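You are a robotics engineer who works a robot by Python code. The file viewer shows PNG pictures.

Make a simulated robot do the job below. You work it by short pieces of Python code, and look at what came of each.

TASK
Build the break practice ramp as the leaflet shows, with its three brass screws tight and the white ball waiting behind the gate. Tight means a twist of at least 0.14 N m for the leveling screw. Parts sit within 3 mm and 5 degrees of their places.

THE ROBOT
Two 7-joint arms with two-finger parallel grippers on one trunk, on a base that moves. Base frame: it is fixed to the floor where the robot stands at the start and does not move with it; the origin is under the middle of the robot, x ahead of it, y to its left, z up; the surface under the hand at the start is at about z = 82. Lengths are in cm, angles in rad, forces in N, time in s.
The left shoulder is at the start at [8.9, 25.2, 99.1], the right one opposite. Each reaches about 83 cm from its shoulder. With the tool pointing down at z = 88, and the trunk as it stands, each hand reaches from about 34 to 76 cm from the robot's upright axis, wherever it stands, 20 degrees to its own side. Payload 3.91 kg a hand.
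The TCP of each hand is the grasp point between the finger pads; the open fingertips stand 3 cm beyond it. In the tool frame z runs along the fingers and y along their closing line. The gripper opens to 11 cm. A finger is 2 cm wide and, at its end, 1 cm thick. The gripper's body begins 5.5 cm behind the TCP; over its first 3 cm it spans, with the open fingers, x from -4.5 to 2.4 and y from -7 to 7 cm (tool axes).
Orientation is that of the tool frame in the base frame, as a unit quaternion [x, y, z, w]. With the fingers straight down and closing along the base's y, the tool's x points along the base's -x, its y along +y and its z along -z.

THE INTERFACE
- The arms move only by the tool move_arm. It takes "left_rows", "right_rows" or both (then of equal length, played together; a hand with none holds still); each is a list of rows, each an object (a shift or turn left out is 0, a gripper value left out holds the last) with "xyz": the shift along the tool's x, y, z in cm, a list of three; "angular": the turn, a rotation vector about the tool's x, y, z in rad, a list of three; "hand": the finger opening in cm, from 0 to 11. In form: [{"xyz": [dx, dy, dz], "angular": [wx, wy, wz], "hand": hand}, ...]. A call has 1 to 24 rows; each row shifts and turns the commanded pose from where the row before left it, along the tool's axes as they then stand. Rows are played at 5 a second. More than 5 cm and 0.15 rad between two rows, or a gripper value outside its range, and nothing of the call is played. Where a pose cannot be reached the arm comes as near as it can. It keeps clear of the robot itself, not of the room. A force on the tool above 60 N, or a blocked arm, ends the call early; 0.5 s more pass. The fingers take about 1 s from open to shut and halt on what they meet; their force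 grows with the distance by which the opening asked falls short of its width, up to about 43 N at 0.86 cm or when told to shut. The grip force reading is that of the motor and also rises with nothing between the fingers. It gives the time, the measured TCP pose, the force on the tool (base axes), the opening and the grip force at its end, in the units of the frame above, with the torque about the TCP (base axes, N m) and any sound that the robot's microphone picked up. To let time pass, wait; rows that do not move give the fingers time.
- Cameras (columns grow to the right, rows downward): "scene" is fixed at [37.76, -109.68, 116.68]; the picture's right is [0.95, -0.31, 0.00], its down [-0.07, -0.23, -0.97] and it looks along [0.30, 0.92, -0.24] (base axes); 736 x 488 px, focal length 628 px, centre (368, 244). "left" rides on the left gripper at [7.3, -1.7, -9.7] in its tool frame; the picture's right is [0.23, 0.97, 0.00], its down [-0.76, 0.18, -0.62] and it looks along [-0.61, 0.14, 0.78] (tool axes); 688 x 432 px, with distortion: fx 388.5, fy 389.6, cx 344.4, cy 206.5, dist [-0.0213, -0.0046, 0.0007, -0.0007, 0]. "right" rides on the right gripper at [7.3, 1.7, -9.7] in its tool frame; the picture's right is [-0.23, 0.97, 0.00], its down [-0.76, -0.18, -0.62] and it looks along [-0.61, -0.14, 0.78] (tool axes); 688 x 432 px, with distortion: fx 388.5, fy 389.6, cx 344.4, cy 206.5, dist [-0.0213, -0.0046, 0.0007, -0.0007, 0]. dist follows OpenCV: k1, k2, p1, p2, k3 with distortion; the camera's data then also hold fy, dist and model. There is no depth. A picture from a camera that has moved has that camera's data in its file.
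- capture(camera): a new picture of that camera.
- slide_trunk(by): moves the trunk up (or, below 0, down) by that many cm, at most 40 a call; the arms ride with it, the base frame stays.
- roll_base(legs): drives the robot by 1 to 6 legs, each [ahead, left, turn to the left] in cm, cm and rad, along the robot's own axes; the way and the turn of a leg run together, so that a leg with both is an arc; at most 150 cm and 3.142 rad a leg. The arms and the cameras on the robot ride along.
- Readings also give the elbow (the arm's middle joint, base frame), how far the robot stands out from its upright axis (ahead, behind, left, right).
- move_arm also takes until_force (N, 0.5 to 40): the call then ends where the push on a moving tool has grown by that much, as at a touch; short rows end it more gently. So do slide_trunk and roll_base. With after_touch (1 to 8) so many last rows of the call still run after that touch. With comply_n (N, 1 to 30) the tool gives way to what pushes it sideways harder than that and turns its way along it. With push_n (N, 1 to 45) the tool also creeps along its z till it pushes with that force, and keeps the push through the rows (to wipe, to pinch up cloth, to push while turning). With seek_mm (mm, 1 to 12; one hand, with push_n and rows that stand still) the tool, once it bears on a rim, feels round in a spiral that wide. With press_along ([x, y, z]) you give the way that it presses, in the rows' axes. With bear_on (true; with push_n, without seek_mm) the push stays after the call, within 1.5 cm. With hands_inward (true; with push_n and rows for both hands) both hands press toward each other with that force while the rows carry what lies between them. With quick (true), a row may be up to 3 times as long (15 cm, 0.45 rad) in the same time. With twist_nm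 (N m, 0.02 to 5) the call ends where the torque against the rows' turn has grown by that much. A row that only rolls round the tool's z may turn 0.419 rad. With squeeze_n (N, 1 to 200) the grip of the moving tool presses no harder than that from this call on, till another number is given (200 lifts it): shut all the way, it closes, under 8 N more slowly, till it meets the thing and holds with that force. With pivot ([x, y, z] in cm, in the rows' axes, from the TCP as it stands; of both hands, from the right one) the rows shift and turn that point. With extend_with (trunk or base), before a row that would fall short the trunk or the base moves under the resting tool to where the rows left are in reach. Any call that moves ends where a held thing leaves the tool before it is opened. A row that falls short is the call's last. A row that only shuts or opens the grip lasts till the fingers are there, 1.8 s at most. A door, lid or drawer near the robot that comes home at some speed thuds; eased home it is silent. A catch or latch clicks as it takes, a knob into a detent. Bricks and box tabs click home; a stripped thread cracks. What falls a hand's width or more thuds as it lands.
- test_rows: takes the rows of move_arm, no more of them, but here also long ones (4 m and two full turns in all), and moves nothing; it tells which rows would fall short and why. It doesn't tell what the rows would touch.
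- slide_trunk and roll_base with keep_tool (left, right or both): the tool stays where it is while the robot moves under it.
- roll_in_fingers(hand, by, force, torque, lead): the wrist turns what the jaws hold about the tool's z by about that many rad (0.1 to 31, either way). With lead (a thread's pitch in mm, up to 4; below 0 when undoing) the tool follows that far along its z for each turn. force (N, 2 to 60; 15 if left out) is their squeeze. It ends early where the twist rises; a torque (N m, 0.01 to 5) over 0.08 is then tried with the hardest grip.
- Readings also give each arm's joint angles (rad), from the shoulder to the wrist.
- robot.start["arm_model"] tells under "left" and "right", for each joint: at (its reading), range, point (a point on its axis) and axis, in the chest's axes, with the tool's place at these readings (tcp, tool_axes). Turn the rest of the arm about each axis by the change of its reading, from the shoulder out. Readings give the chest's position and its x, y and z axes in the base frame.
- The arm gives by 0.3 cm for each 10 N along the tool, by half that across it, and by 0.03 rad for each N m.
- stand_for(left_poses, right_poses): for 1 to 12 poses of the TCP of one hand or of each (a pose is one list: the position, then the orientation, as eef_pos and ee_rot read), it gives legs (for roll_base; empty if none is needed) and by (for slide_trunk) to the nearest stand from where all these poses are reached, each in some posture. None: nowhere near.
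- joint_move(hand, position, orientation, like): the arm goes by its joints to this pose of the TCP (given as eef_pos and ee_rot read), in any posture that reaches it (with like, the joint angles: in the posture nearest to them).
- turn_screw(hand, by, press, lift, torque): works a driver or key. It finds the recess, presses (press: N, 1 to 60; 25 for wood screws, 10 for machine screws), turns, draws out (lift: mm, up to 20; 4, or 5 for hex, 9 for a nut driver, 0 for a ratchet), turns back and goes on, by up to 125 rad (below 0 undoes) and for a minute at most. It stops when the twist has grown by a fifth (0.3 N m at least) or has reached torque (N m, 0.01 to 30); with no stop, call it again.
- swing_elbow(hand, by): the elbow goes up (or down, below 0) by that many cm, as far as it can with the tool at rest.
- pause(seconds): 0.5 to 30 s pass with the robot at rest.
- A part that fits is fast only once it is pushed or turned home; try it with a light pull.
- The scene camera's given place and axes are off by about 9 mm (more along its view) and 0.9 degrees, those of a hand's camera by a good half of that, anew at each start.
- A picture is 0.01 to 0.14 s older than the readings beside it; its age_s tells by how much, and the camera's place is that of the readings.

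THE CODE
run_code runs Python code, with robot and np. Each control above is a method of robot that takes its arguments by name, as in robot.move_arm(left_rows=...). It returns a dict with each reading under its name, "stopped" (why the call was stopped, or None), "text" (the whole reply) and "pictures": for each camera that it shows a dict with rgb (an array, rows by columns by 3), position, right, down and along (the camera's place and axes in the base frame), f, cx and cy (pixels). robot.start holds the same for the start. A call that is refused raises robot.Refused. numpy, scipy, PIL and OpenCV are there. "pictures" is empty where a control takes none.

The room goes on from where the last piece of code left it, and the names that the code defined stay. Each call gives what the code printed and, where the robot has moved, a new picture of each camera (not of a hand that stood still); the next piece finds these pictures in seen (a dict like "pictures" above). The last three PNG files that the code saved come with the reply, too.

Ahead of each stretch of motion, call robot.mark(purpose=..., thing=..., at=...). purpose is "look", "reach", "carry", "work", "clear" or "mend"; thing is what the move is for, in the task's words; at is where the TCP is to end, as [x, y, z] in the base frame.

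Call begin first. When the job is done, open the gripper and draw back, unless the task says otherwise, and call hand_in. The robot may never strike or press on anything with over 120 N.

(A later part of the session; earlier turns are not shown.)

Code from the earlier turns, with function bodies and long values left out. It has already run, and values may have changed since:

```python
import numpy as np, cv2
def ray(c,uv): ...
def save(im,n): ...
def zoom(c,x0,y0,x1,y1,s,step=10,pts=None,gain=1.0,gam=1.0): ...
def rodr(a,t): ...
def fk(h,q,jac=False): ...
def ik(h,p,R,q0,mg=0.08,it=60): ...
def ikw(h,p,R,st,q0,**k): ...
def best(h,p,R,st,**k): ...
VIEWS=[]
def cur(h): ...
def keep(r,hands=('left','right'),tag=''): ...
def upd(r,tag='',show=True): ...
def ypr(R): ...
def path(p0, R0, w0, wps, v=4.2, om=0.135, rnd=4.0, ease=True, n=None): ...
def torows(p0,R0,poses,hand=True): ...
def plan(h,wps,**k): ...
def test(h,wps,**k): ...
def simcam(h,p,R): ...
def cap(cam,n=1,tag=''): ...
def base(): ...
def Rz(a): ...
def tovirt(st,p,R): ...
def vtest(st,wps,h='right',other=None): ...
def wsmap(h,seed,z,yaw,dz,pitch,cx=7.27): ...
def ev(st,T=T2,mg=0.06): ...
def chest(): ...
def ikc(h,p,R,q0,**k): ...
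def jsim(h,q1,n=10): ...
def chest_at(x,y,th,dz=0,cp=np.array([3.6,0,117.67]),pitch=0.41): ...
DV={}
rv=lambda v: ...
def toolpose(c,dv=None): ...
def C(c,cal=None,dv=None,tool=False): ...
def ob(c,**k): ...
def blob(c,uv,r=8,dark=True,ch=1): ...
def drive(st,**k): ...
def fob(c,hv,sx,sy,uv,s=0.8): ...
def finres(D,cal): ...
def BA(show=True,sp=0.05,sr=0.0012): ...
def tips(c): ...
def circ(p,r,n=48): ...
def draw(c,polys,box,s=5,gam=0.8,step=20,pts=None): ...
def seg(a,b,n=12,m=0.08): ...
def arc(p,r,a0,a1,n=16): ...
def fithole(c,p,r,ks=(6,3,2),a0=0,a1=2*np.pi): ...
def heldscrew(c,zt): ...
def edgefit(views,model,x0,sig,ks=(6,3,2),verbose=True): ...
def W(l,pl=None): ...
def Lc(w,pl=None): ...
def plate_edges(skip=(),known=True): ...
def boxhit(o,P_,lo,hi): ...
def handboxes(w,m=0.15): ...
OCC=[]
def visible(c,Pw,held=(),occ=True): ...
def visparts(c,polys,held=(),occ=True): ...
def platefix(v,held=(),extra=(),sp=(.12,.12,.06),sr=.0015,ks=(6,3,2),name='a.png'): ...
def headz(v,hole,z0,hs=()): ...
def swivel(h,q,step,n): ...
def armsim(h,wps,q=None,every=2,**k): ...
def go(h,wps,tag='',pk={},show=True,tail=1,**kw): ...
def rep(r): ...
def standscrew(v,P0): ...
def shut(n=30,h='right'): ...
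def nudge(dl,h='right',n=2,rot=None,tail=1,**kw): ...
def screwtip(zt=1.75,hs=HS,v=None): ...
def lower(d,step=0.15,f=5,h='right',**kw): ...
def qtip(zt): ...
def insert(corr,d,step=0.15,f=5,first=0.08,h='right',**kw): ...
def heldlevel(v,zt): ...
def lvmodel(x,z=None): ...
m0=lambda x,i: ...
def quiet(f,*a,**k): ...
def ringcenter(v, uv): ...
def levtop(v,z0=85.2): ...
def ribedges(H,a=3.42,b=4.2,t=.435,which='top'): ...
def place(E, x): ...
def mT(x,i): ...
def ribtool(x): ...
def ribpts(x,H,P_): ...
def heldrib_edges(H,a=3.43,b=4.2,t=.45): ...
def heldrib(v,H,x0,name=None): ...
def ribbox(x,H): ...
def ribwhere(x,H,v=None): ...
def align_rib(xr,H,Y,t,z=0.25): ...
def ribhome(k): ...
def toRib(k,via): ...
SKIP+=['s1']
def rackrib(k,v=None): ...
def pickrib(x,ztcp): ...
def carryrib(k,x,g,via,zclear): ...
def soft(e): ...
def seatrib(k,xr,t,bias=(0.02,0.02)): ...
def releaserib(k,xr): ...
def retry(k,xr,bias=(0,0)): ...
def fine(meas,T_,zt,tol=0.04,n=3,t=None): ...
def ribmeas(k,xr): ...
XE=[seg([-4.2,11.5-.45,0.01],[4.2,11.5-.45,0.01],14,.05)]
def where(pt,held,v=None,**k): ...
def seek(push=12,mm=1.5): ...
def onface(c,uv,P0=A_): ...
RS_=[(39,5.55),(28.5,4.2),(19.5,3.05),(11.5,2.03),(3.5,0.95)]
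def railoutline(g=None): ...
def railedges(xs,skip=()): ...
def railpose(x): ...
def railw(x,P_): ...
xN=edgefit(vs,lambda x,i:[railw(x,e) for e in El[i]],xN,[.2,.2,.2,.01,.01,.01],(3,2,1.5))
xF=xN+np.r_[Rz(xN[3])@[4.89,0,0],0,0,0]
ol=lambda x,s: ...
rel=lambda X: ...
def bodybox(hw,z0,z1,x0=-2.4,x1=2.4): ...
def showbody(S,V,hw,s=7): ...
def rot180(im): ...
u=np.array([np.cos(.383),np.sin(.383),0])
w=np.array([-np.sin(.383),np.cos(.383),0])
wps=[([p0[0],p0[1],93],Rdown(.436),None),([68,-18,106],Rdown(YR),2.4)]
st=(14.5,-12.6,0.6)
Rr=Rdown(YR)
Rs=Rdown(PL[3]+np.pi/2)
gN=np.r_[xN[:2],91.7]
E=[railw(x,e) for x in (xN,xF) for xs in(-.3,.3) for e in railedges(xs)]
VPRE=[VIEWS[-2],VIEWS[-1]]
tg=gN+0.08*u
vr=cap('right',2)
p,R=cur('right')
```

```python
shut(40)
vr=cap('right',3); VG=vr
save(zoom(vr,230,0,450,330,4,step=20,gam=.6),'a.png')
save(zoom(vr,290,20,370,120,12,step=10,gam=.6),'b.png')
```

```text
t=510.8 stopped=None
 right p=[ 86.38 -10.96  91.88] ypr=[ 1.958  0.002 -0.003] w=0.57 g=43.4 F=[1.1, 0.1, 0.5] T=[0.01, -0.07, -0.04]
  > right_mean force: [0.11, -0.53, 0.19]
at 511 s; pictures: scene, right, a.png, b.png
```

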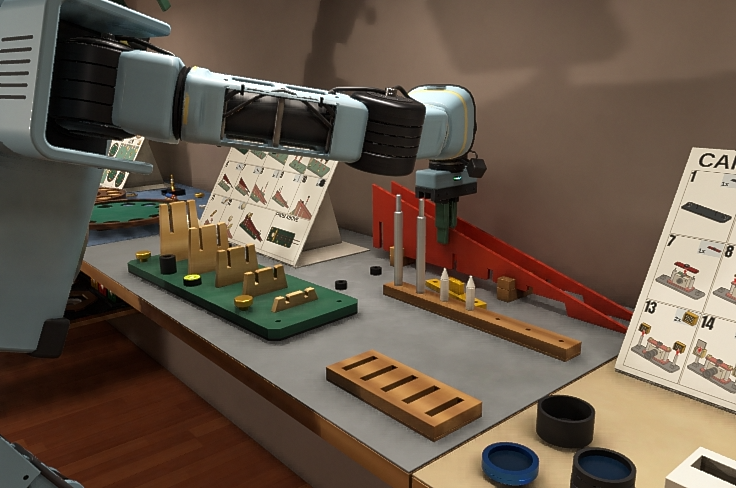

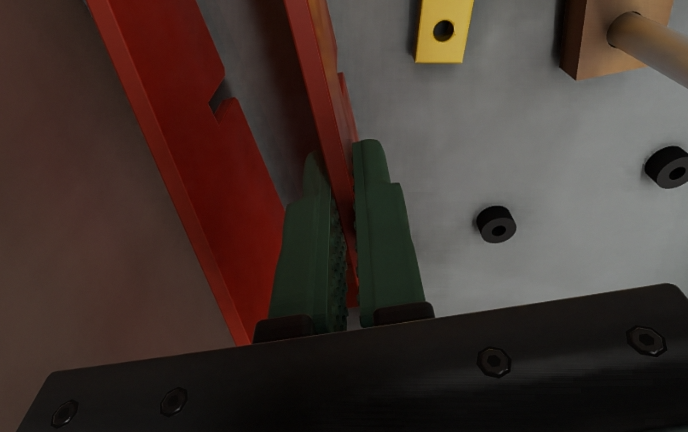

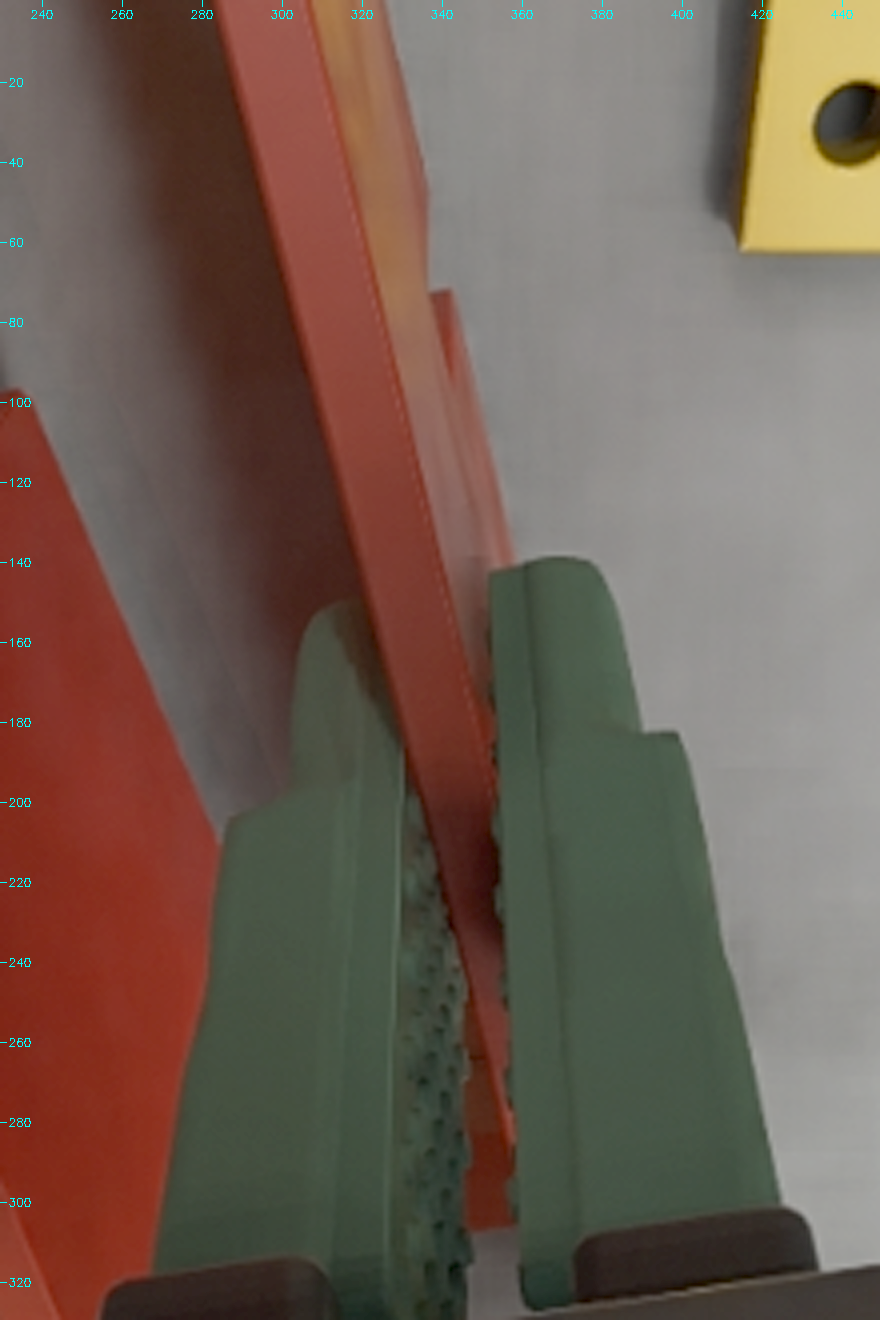

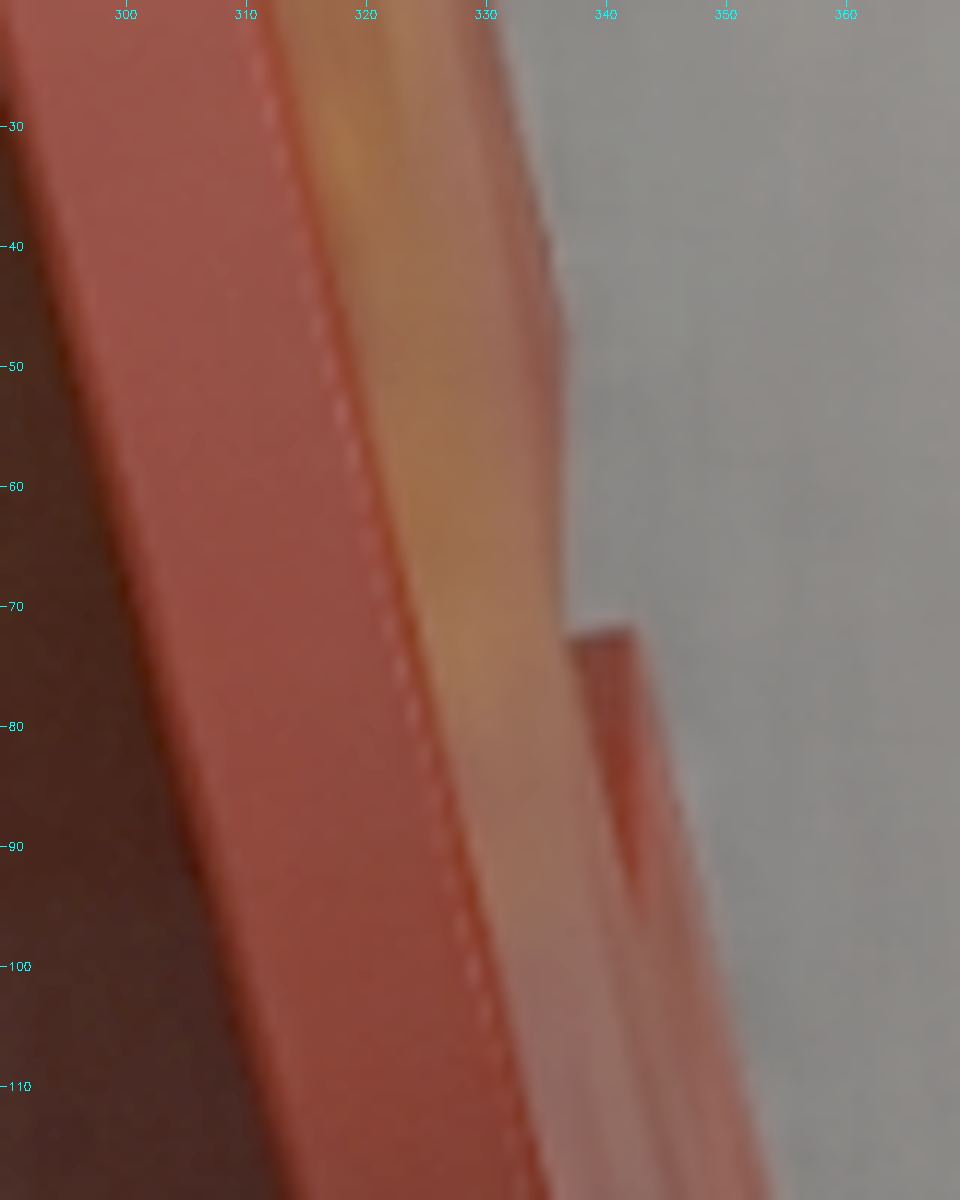

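```python
p0,R0=cur('right'); P_GRIP=p0.copy()
def dw(d,ww,z): return d*u+ww*w+np.array([0,0,z])
d0,w0=p0@u,p0@w; print(d0,w0)
zoff=p0[2]-xN[2]; print('zoff',zoff)
tgt=W([1.65,22,12.2+zoff])
wps=[(dw(d0,w0,96),R0,None),(dw(d0-1,w0,110),R0,None),(dw(62,w0,110.3),R0,None),(W([1.65,22,15+zoff]),Rs,None),(tgt,Rs,None)]
pk=dict(v=3.2,rnd=3.5)
test('right',wps,**pk); armsim('right',wps,**pk)
for pp,RR,_ in path(p0,R0,0,wps,**pk):
    ax=-RR[:,0]; b=pp+19.5*ax; t=pp-36.4*ax
    print('d %.1f w %.1f z %.1f | back d %.1f w %.1f | tip d %.1f w %.1f | bottom %.1f'%(pp@u,pp@w,pp[2],b@u,b@w,t@u,t@w,pp[2]-zoff))
```

```text
76.02576555547745 -42.44654251766071
zoff 7.695018982256741
21 rows: every row is in reach
[ 86.4 -11.   93.1] elbow [ 66.  -34.3 111.3] [ 1.75  0.8  -1.28  1.18  1.37 -1.61 -1.01] 0.0
[ 86.2 -11.   98.8] elbow [ 66.3 -34.4 113.6] [ 1.84  0.81 -1.26  1.2   1.4  -1.72 -1.  ] 0.0
[ 85.8 -11.2 105. ] elbow [ 66.5 -34.1 116.2] [ 1.94  0.8  -1.23  1.2   1.42 -1.84 -0.99] 0.0
[ 84.  -11.9 109.7] elbow [ 66.3 -35.  118. ] [ 2.01  0.83 -1.21  1.27  1.46 -1.93 -0.94] 0.0
[ 78.5 -14.1 110.2] elbow [ 65.4 -39.5 117.3] [ 1.97  0.97 -1.16  1.57  1.56 -1.96 -0.76] 0.0
[ 72.8 -15.4 110.1] elbow [ 64.3 -42.5 117. ] [ 1.95  1.06 -1.13  1.83  1.66 -1.96 -0.58] 0.0
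[ 67.3 -12.8 109.4] elbow [ 64.8 -41.3 116.7] [ 1.94  1.02 -1.13  1.99  1.71 -1.94 -0.39] 0.0
[ 61.9  -9.8 108.5] elbow [ 65.7 -38.4 116.6] [ 1.94  0.93 -1.14  2.11  1.75 -1.92 -0.18] 0.0
[ 56.5  -6.7 107.7] elbow [ 66.5 -34.1 116.5] [ 1.94  0.8  -1.17  2.2   1.77 -1.89  0.03] 0.0
[ 51.1  -3.7 106.8] elbow [ 66.7 -28.7 116.6] [ 1.96  0.64 -1.21  2.24  1.77 -1.86  0.22] 0.0
[ 50.3  -3.2 103.9] elbow [ 66.6 -28.2 115. ] [ 1.9   0.62 -1.25  2.27  1.69 -1.82  0.24] 0.0
d 76.0 w -42.4 z 93.1 | back d 75.9 w -22.9 | tip d 76.2 w -78.8 | bottom 85.4
d 76.0 w -42.4 z 95.6 | back d 75.9 w -22.9 | tip d 76.1 w -78.8 | bottom 87.9
d 75.8 w -42.4 z 98.8 | back d 75.8 w -22.9 | tip d 76.0 w -78.8 | bottom 91.1
d 75.6 w -42.4 z 101.9 | back d 75.5 w -22.9 | tip d 75.8 w -78.8 | bottom 94.2
d 75.4 w -42.4 z 105.0 | back d 75.3 w -22.9 | tip d 75.5 w -78.8 | bottom 97.3
d 75.0 w -42.4 z 107.9 | back d 74.9 w -22.9 | tip d 75.1 w -78.8 | bottom 100.2
d 73.4 w -42.4 z 109.7 | back d 73.4 w -22.9 | tip d 73.6 w -78.8 | bottom 102.0
d 70.6 w -42.4 z 110.1 | back d 70.6 w -22.9 | tip d 70.8 w -78.8 | bottom 102.4
d 67.5 w -42.4 z 110.2 | back d 67.4 w -22.9 | tip d 67.7 w -78.8 | bottom 102.5
d 64.4 w -42.4 z 110.2 | back d 64.3 w -22.9 | tip d 64.6 w -78.8 | bottom 102.5
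d 61.7 w -41.5 z 110.1 | back d 61.6 w -22.0 | tip d 61.9 w -77.9 | bottom 102.4
d 59.6 w -39.4 z 109.8 | back d 59.4 w -20.0 | tip d 60.0 w -75.8 | bottom 102.1
d 57.7 w -37.0 z 109.4 | back d 57.3 w -17.5 | tip d 58.3 w -73.4 | bottom 101.7
d 55.7 w -34.6 z 108.9 | back d 55.3 w -15.1 | tip d 56.6 w -71.0 | bottom 101.2
d 53.8 w -32.2 z 108.5 | back d 53.2 w -12.7 | tip d 54.9 w -68.6 | bottom 100.8
d 51.8 w -29.8 z 108.1 | back d 51.1 w -10.3 | tip d 53.2 w -66.1 | bottom 100.4
d 49.9 w -27.3 z 107.7 | back d 49.1 w -7.9 | tip d 51.4 w -63.7 | bottom 100.0
d 48.0 w -24.9 z 107.2 | back d 47.0 w -5.4 | tip d 49.7 w -61.3 | bottom 99.6
d 46.1 w -22.5 z 106.8 | back d 45.0 w -3.1 | tip d 48.0 w -58.9 | bottom 99.1
d 45.4 w -21.8 z 105.1 | back d 44.3 w -2.3 | tip d 47.5 w -58.1 | bottom 97.5
d 45.4 w -21.8 z 103.9 | back d 44.3 w -2.3 | tip d 47.5 w -58.1 | bottom 96.2
at 511 s; pictures: scene
```

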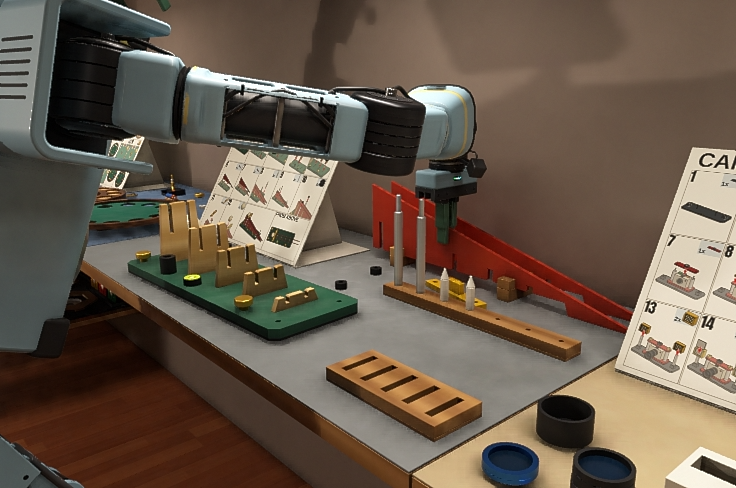

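```python
robot.mark(purpose='carry',thing='first red rail',at=[float(a) for a in W([1.65,22,zoff])])
go('right',[(dw(d0,w0,98.5),R0,None)],pk=dict(v=2.2),tail=0)
vs=cap('scene',3); vr=cap('right',3); VL=(vs,vr)
p,R=cur('right')
xh=np.r_[xN[:3]+(p-P_GRIP),xN[3:]]
E=[railw(xh,e) for xs in(-.3,) for e in railedges(xs)]
save(draw(C(vs),E,(360,130,660,350),4,step=0,gam=.7),'a.png')
save(zoom(vr,230,0,450,330,4,step=20,gam=.6),'b.png')
```

```text
t=512.2 stopped=None
 right p=[ 86.26 -11.    98.26] ypr=[ 1.961  0.001 -0.002] w=0.57 g=42.9 F=[0.9, 0.6, -1.3] T=[-0.03, 0.02, -0.04]
  q [1.822, 0.801, -1.241, 1.194, 1.382, -1.719, -1.002] elbow [66.34, -34.33, 113.14]
at 512 s; pictures: scene, right, a.png, b.png
```

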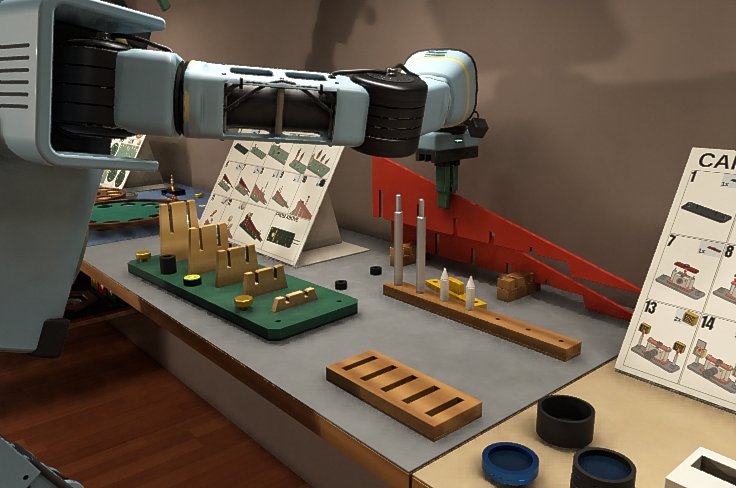

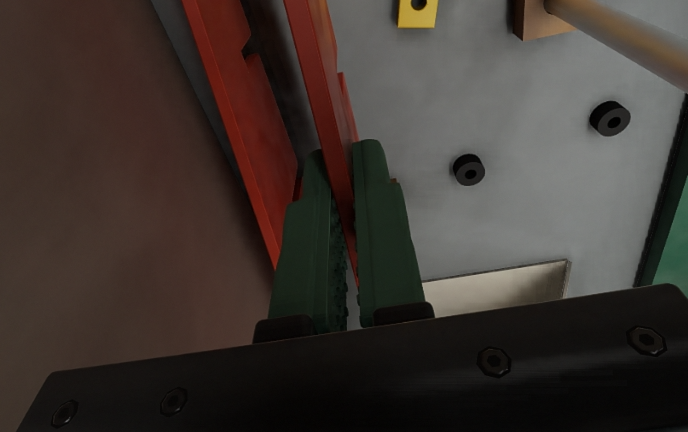

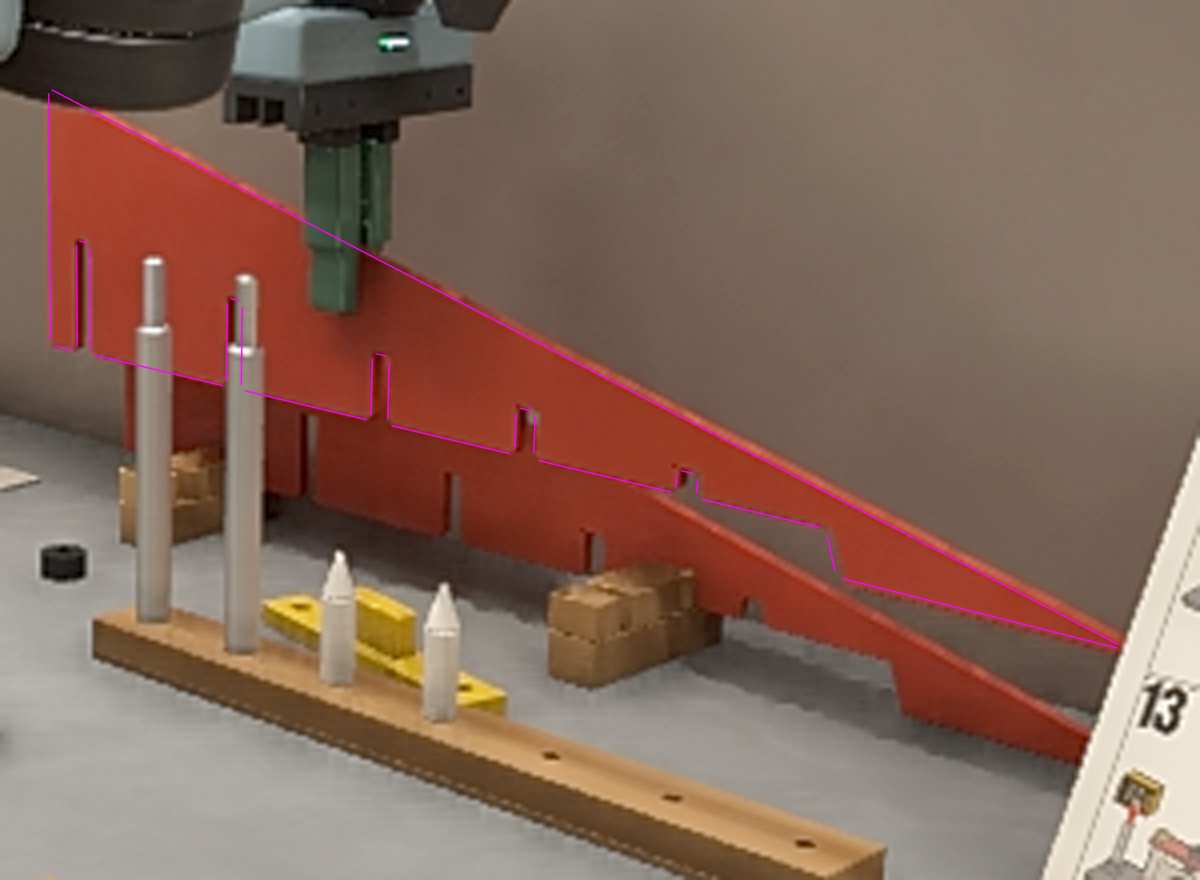

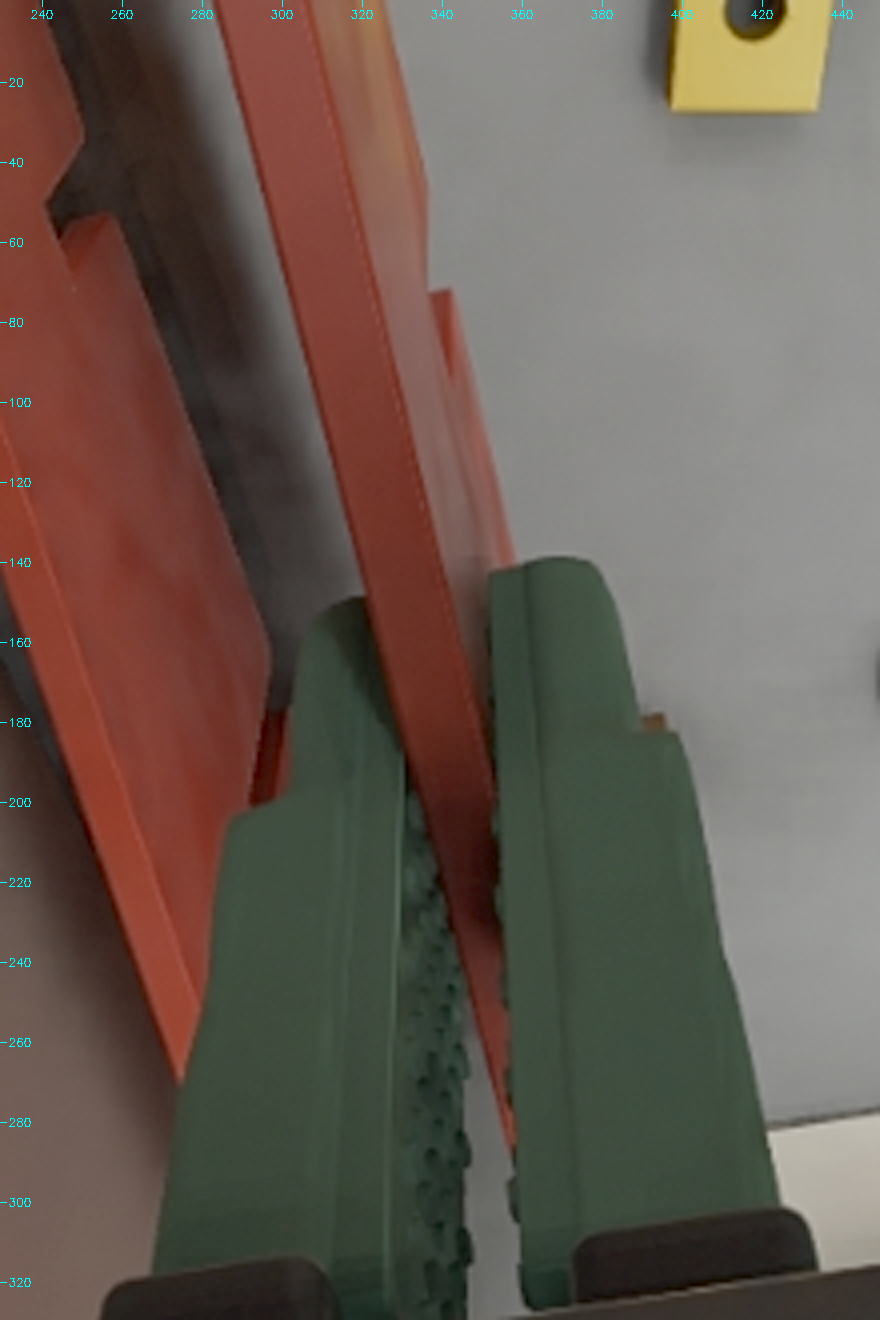

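```python
wps=[(dw(d0-1,w0,110),R0,None),(dw(62,w0,110.3),R0,None),(W([1.65,22,15+zoff]),Rs,None),(W([1.65,22,12.0+zoff]),Rs,None)]
go('right',wps,pk=pk,tail=2)
vs=cap('scene',3); vr=cap('right',3)
print(Lc(cur('right')[0]))
```

```text
t=516.4 stopped=None
 right p=[ 50.35  -3.07 103.83] ypr=[ 2.003  0.002 -0.006] w=0.57 g=42.9 F=[0.4, 0.1, -2.3] T=[-0.02, -0.01, -0.01]
  > right_mean force: [0.57, 0.39, -1.49]
  q [2.037, 0.648, -1.391, 2.271, 1.728, -1.703, 0.23] elbow [66.86, -28.86, 118.15]
[ 1.77  22.088 19.83 ]
at 516 s; pictures: scene, right
```

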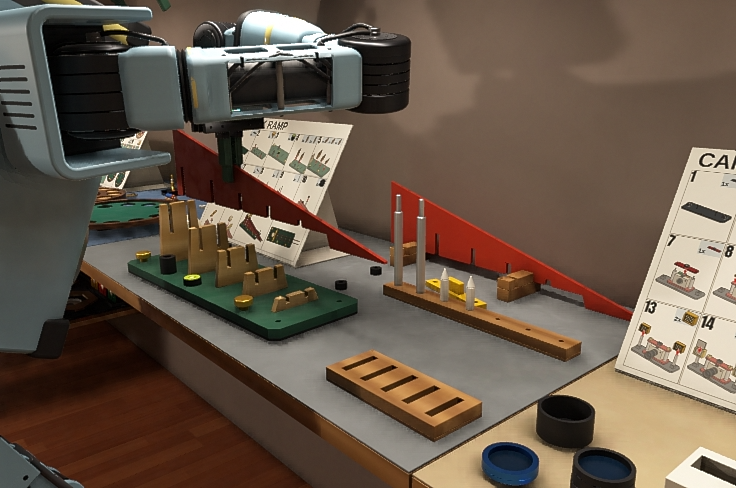

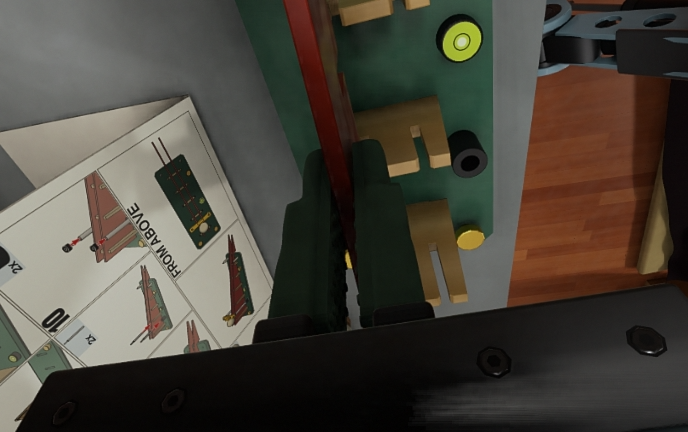

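```python
save(zoom(VG,190,50,270,140,12,step=10,gam=.6),'a.png')
save(zoom(VPRE[1],215,25,285,100,12,step=10,gam=.6),'b.png')
save(zoom(vr,300,0,520,330,4,step=20,gam=.6),'c.png')
print([v['id'] for v in VPRE],VG['id'],VL[0]['id'],VL[1]['id'],vs['id'],vr['id'])
print(XE)
```

```text
[97, 98, 99] 100 101 102 103 104
[array([[-3.78 , 11.05 ,  0.01 ],
       [-3.198, 11.05 ,  0.01 ],
       [-2.617, 11.05 ,  0.01 ],
       [-2.035, 11.05 ,  0.01 ],
       [-1.454, 11.05 ,  0.01 ],
       [-0.872, 11.05 ,  0.01 ],
       [-0.291, 11.05 ,  0.01 ],
       [ 0.291, 11.05 ,  0.01 ],
       [ 0.872, 11.05 ,  0.01 ],
       [ 1.454, 11.05 ,  0.01 ],
       [ 2.035, 11.05 ,  0.01 ],
       [ 2.617, 11.05 ,  0.01 ],
       [ 3.198, 11.05 ,  0.01 ],
       [ 3.78 , 11.05 ,  0.01 ]])]
at 516 s; pictures: a.png, b.png, c.png
```

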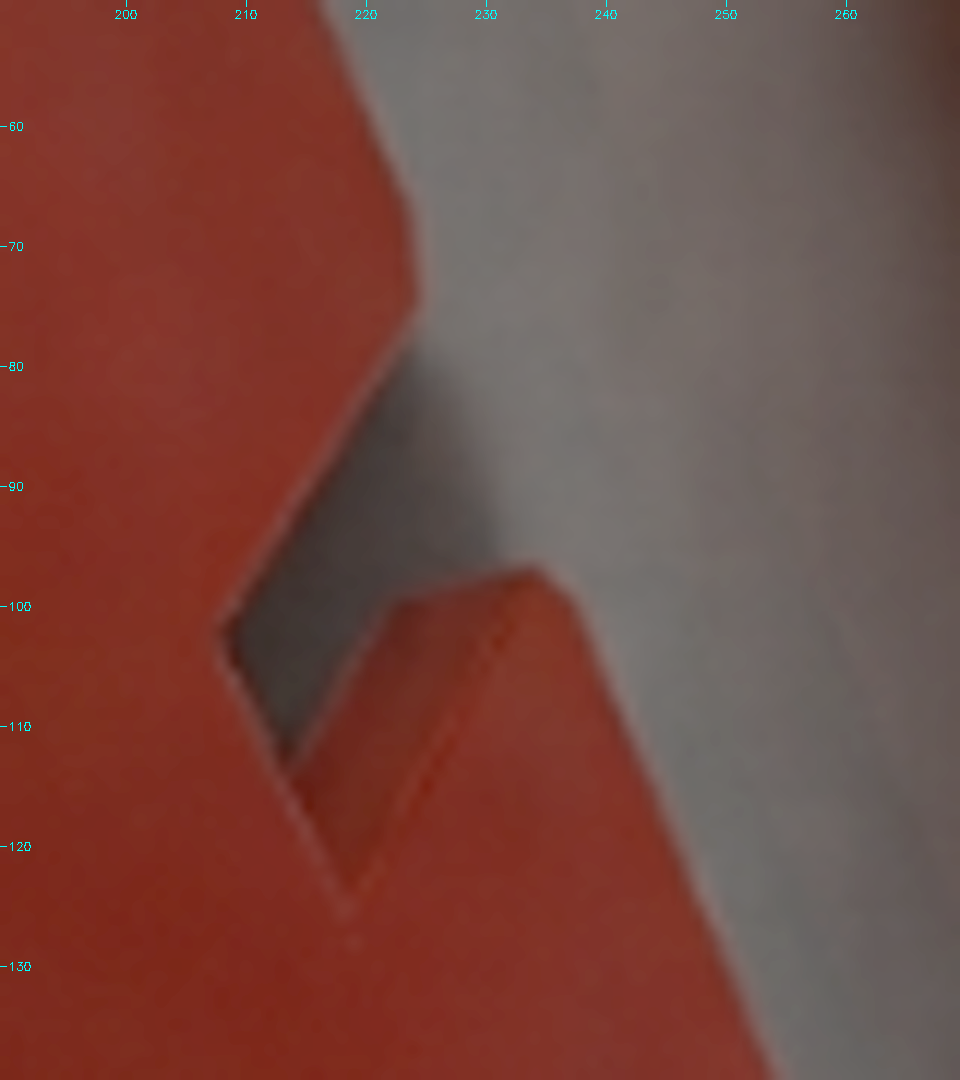

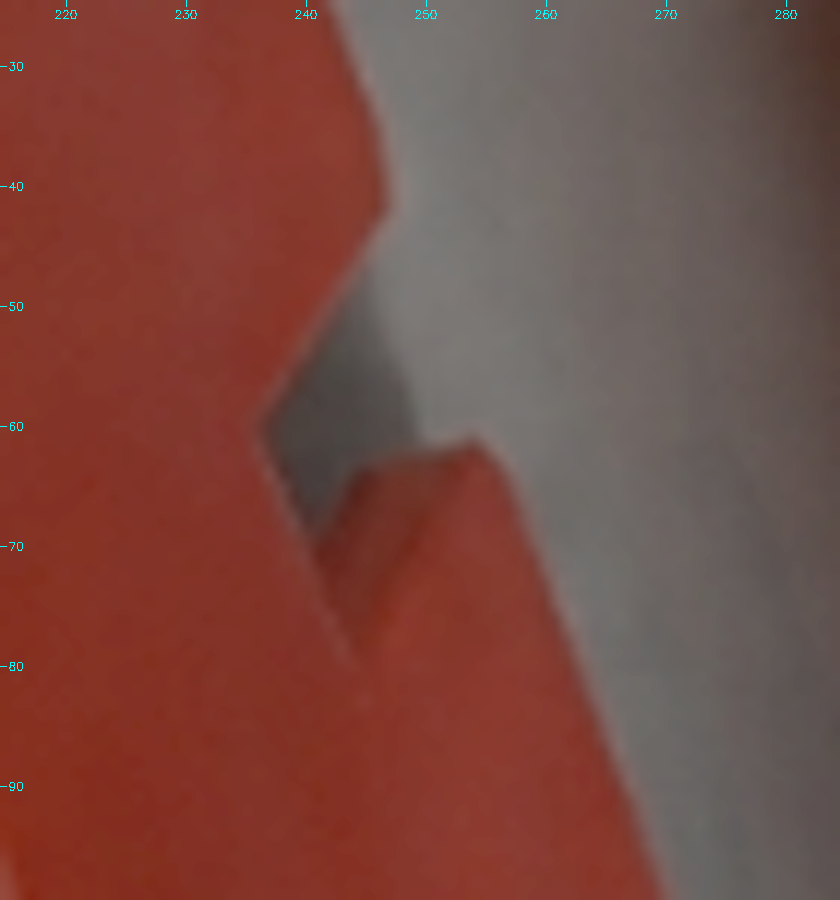

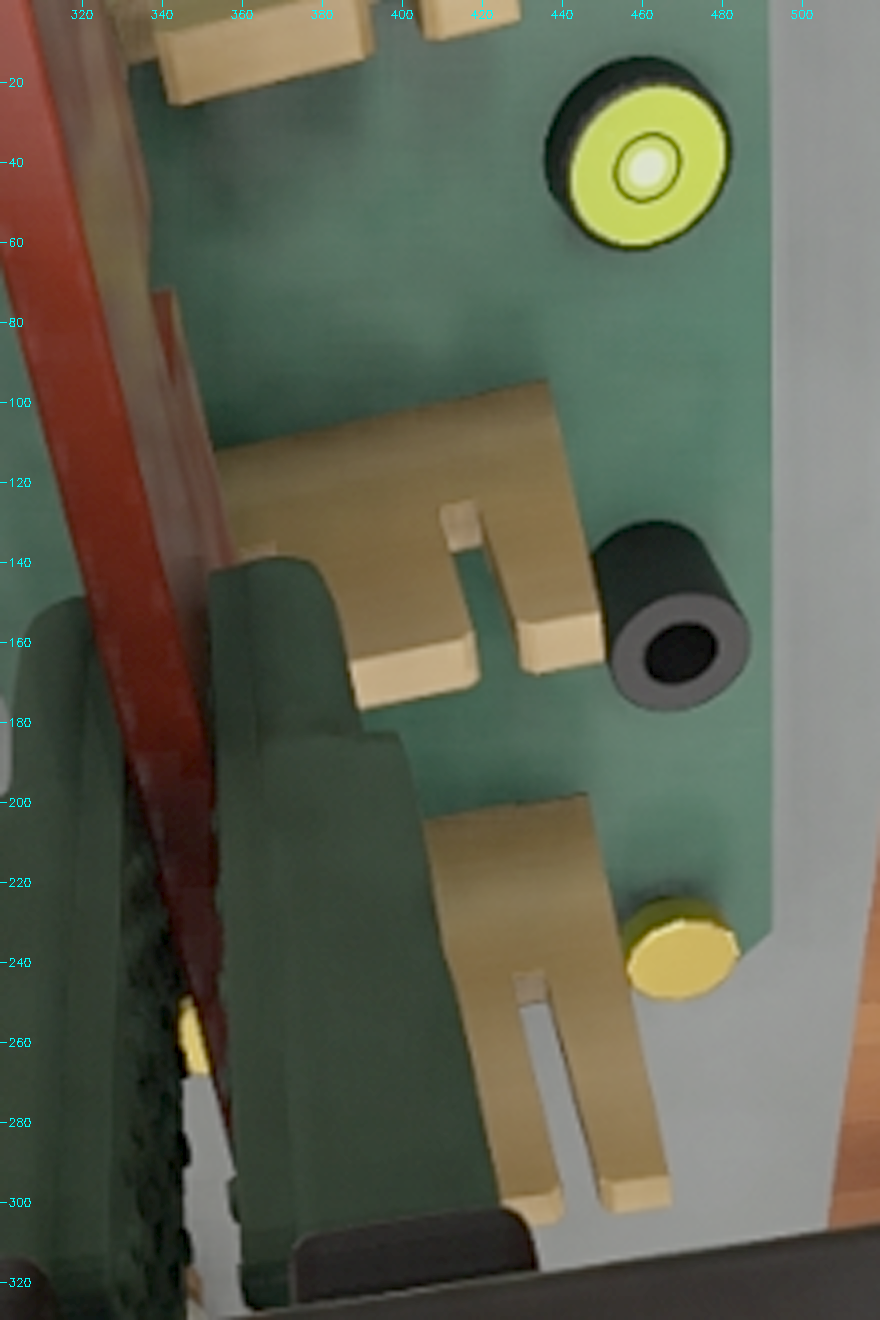

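```python
print(RS_)
def onrail(c,uv,x,xs):
    t,R=railpose(x); r_=ray(c,uv); o=c['position']
    r_=r_[1] if isinstance(r_,tuple) else r_
    ol=R.T@(o-t); dl=R.T@r_; s=(xs-ol[0])/dl[0]; return ol+s*dl+[0,22,0]
c=C(VG); xF2=np.array(xF,float); xF2[:3]+=0.2*u
for nm,uv,xs in [('A',(223.5,66),-.3),('B',(224.2,76.5),-.3),('C',(207.5,102),-.3),('D',(218.7,126),-.3),('E',(234,96.5),-.3),('F',(237.5,100),-.3),('G',(222.5,99.7),.3)]:
    print(nm,onrail(c,uv,xF2,xs))
```

```text
[(39, 5.55), (28.5, 4.2), (19.5, 3.05), (11.5, 2.03), (3.5, 0.95)]
A [-0.3   18.644 -0.013]
B [-0.3   18.959  0.407]
C [-0.3   18.933  3.058]
D [-0.3   19.957  3.078]
E [-0.3   19.957  0.269]
F [-0.3   20.237  0.034]
G [ 0.3   20.007  0.193]
at 516 s; pictures: none, as the robot has not moved
```

```python
rtop=lambda y:12.85-(41.5-y)*0.2625
def far_edges():
    n=-.3
    return [seg([n,16.5,0],[n,18.7,0],10,.05),seg([n,20.3,0],[n,24.5,0],14,.03),seg([n,19,.3],[n,19,3.05],12,.08),seg([n,19,3.05],[n,19.5,3.05],5,.15),
            seg([-.3,20,.3],[.3,20,.3],6,.15),seg([.3,20,.3],[.3,20,1.5],6,.15),seg([.3,15.5,rtop(15.5)],[.3,24,rtop(24)],24,.02),seg([n,15.5,rtop(15.5)],[n,23,rtop(23)],20,.02)]
def held_edges():
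    n=-.3
    return [seg([n,17.2,0],[n,18.7,0],10,.05),seg([n,20.4,0],[n,22.2,0],10,.05),seg([n,19,.3],[n,19,1.3],6,.1),seg([-.3,20,.3],[0,20,.3],6,.15),
            seg([.3,16.9,rtop(16.9)],[.3,20.0,rtop(20)],24,.02),seg([n,16.9,rtop(16.9)],[n,20.3,rtop(20.3)],24,.02)]
c=C(VG)
xf=edgefit([c],lambda x,i:[railw(x,e) for e in far_edges()],xF2,[.2,.2,.2,.004,.003,.01],(6,3,2))
xn0=np.array(xN,float); xn0[:3]+=(xf-xF)[:3]
xn=edgefit([c],lambda x,i:[railw(x,e) for e in held_edges()],xn0,[.15,.15,.03,.004,.002,.006],(6,3,2))
print('far',xf-xF,'near',xn-xN)
save(draw(c,[railw(xf,e) for e in far_edges()]+[railw(xn,e) for e in held_edges()],(80,0,400,250),4,step=0,gam=.6),'a.png')
tp,tR=toolpose(VG); t,R=railpose(xn); print('in tool',tR.T@(t-tp)); print(tR.T@R)
```

```text
edgefit [91.062 -9.07  84.241  0.381  0.001  0.001] sd [0.018 0.037 0.078 0.002 0.003 0.003] med px 0.12 out 0.00 n 97
edgefit [ 86.426 -10.945  84.221   0.381   0.001  -0.009] sd [0.009 0.016 0.029 0.002 0.002 0.001] med px 0.14 out 0.00 n 80
far [ 0.2    0.023  0.056 -0.002  0.     0.001] near [ 0.1   -0.026  0.037 -0.002  0.    -0.009]
in tool [ 0.02  -0.022  7.659]
[[ 0.006 -1.    -0.002]
 [-1.    -0.006  0.005]
 [-0.005  0.002 -1.   ]]
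at 516 s; pictures: a.png
```

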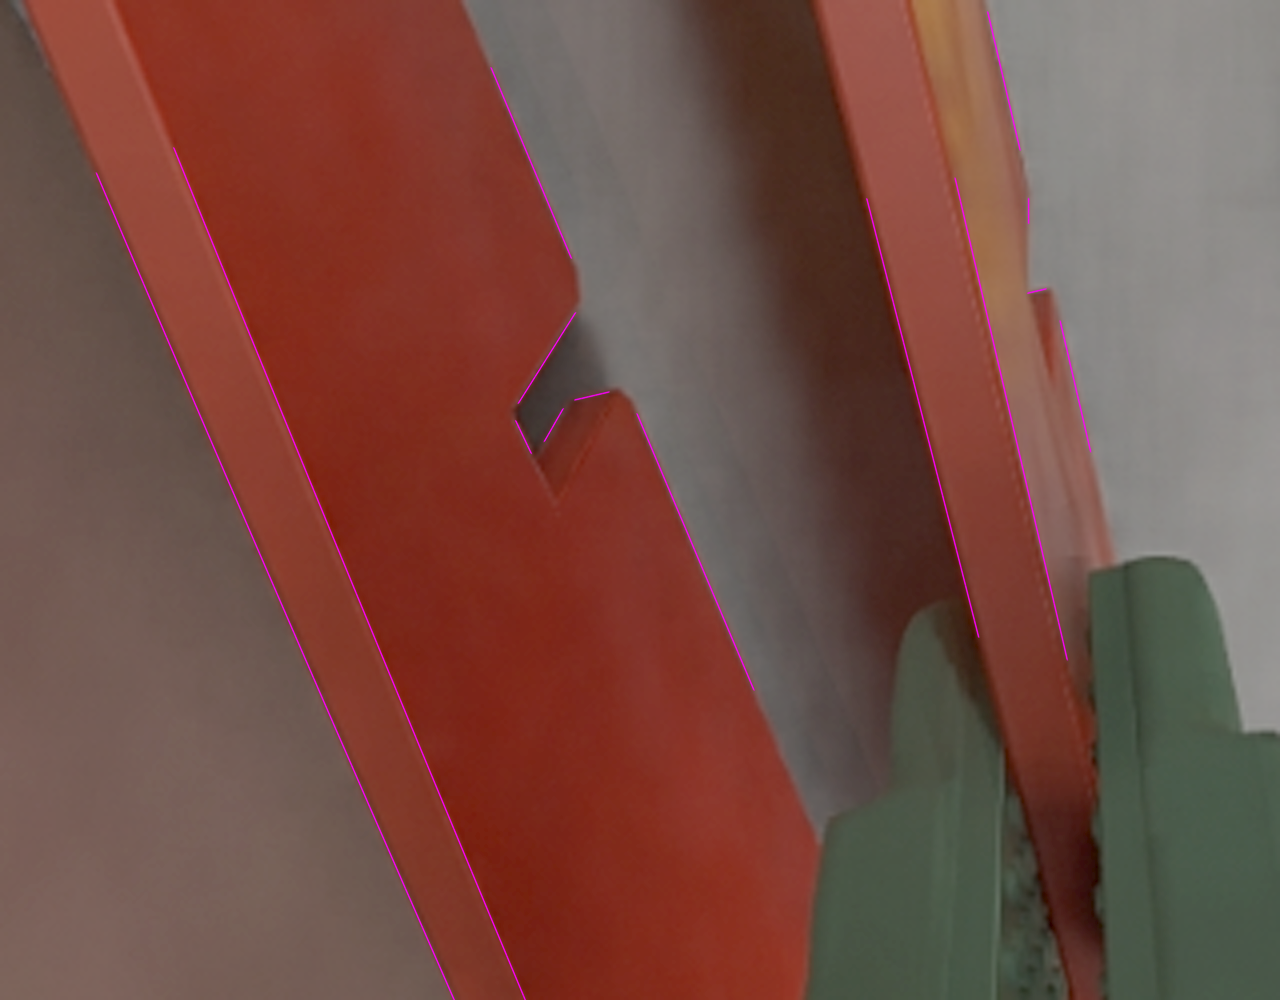

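```python
RT=(tR.T@(t-tp),tR.T@R)
def rail_tool(P_): return (np.array(P_,float)-[0,22,0])@RT[1].T+RT[0]
RIBS=[(39,11.1),(28.5,8.35),(19.5,5.97),(11.5,3.93),(3.5,1.87)]
def rib_e(y,H,sw=.35,ch=.2,t=.45,a=3.43,b=4.2):
    E=[]
    for x0,x1 in((-a,-1.65-sw-ch),(-1.65+sw+ch,1.65-sw-ch),(1.65+sw+ch,a)):
        for s in(-1,1): E.append(seg([x0,y+s*t,H],[x1,y+s*t,H],6,.12))
    for s in(-1,1):
        E.append(seg([s*a,y-t,H],[s*a,y+t,H],4,.2))
        E.append(seg([s*a,y-t,H],[s*b,y-t,0],max(3,int(H)),.08))
        for k in(-1,1): E.append(seg([s*1.65+k*sw,y-t,H-ch],[s*1.65+k*sw,y-t,H/2],max(3,int(H*.8)),.12))
    E.append(seg([-b,y-t,0],[b,y-t,0],12,.05))
    return E
def railboxes():
    B=[]
    for y in np.arange(-14,41.5,1.0):
        a=rail_tool([0,y,rtop(y+1)]);b=rail_tool([0,y+1,-1.75 if y<-3 else 0])
        B.append(([min(a[0],b[0]),-.4,min(a[2],b[2])],[max(a[0],b[0]),.4,max(a[2],b[2])]))
    return B
OCC0=list(OCC)
OCC[:]=OCC0[:6]+[([-3.4,y-.4,0],[3.4,y+.4,H-.05]) for y,H in RIBS]
OCC[0]=([-6.8,32,0],[-4.8,34,2.9]);OCC[1]=([4.8,32,0],[6.8,34,2.9])
XE=[e for y,H in RIBS for e in rib_e(y,H)]
def railwhere(v=None,**k):
    v=v or cap('right',3)
    tp,tR=quiet(platefix,v,railboxes(),extra=XE,**k)
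    t=Lc(tp+rail_tool([[0,39,0],[0,22,0],[0,3.5,0],[0,22,7.5]])@tR.T)
    print('rail at Y39',t[0],'Y22',t[1],'Y3.5',t[2],'top',t[3],'dv',DV[v['id']]); return t
t=railwhere(vr)
```

```text
rail at Y39 [ 2.047 39.118 12.126] Y22 [ 1.834 22.119 12.127] Y3.5 [ 1.602  3.621 12.128] top [ 1.756 22.121 19.627] dv [-0.015  0.038 -0.044 -0.     0.001  0.001]
at 516 s; pictures: a.png
```

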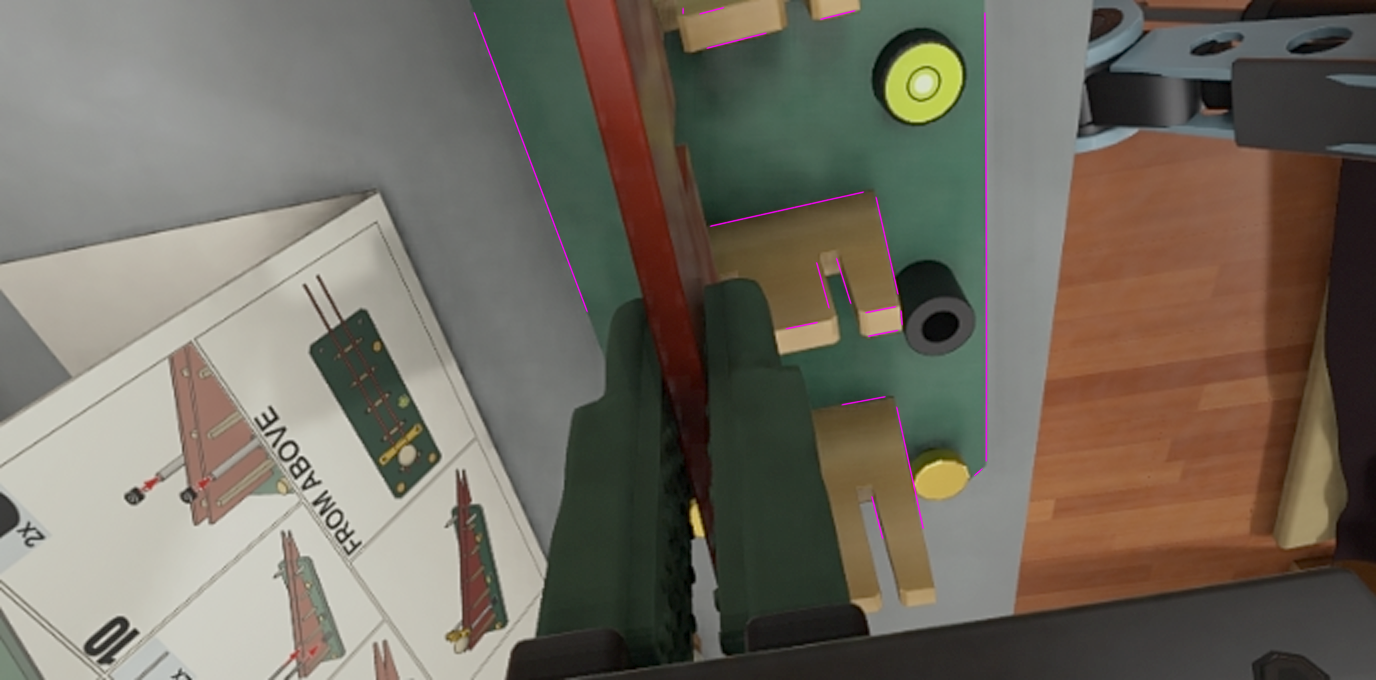

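```python
def rail_outline_e(xs=-.3,top=True,ymax=41.5):
    E=[]; ys=[41.5]
    E.append(seg([xs,41.5,0],[xs,41.5,12.8],14,.05))
    y0=41.5
    for y,d in RS_:
        E.append(seg([xs,y0,0],[xs,y+.8,0],max(3,int((y0-y)*1.2)),.1)); y0=y-.8
        if d>1.5:
            E.append(seg([xs,y-.5,.3],[xs,y-.5,d],max(3,int(d*2)),.1))
            E.append(seg([-xs,y+.5,.3],[-xs,y+.5,d-.2],max(3,int(d*2)),.1))
    E.append(seg([xs,y0,0],[xs,-2.7,0],6,.1)); E.append(seg([xs,-3.3,-1.75],[xs,-13,-1.75],12,.05))
    if top: E.append(seg([-xs,-13,rtop(-13)],[-xs,17,rtop(17)],30,.02)); E.append(seg([-xs,26,rtop(26)],[-xs,37,rtop(37)],12,.02))
    return E
def scenefix(vs_,held=True):
    c=C(vs_); E=visparts(c,[W(e) for e in plate_edges(SKIP)+XE]); o=W([0,22,4])
    x=edgefit([c],lambda x,i:[(e-o)@rv(x[3:]).T+o+x[:3] for e in E],np.zeros(6),[.1,.1,.1,.002,.002,.002],(3,2,1.5))
    return c,(lambda P_:(W(P_)-o)@rv(x[3:]).T+o+x[:3]),E
def scenerail(vs_,t,name='b.png'):
    c,Wc,E=scenefix(vs_)
    yaw=-(t[0,0]-t[2,0])/35.5; x0=np.array([*t[1],yaw,(t[0,2]-t[2,2])/35.5,(t[3,0]-t[1,0])/7.5])
    RE=rail_outline_e()
    # drop points hidden by ribs
    RE2=[]
    for e in RE:
        ok=visible(c,W(railw(x0,e)));idx=np.where(ok)[0]
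        for g in np.split(idx,np.where(np.diff(idx)>1)[0]+1):
            if len(g)>=2: RE2.append(e[g])
    x=edgefit([c],lambda x,i:[Wc(railw(x,e)) for e in RE2],x0,[.05,.05,.1,.008,.004,.004],(3,2,1.5))
    r=railw(x,[[0,39,0],[0,22,0],[0,3.5,0],[0,22,7.5]]); print('scene: Y39',r[0],'Y22',r[1],'Y3.5',r[2],'top',r[3])
    save(draw(c,[Wc(railw(x,e)) for e in RE2]+[Wc(Lc(e)) for e in E],(120,110,410,350),4,step=0,gam=.6),name); return r
r=scenerail(vs,t)
```

```text
edgefit [-0.136 -0.167  0.14   0.002  0.001  0.004] sd [0.013 0.078 0.024 0.001 0.001 0.001] med px 0.33 out 0.08 n 524
edgefit [ 1.776 22.15  12.035 -0.012  0.006 -0.009] sd [0.03  0.043 0.023 0.002 0.001 0.003] med px 0.42 out 0.08 n 171
scene: Y39 [ 1.978 39.148 12.135] Y22 [ 1.776 22.15  12.035] Y3.5 [ 1.557  3.651 11.927] top [ 1.706 22.107 19.535]
at 516 s; pictures: b.png
```

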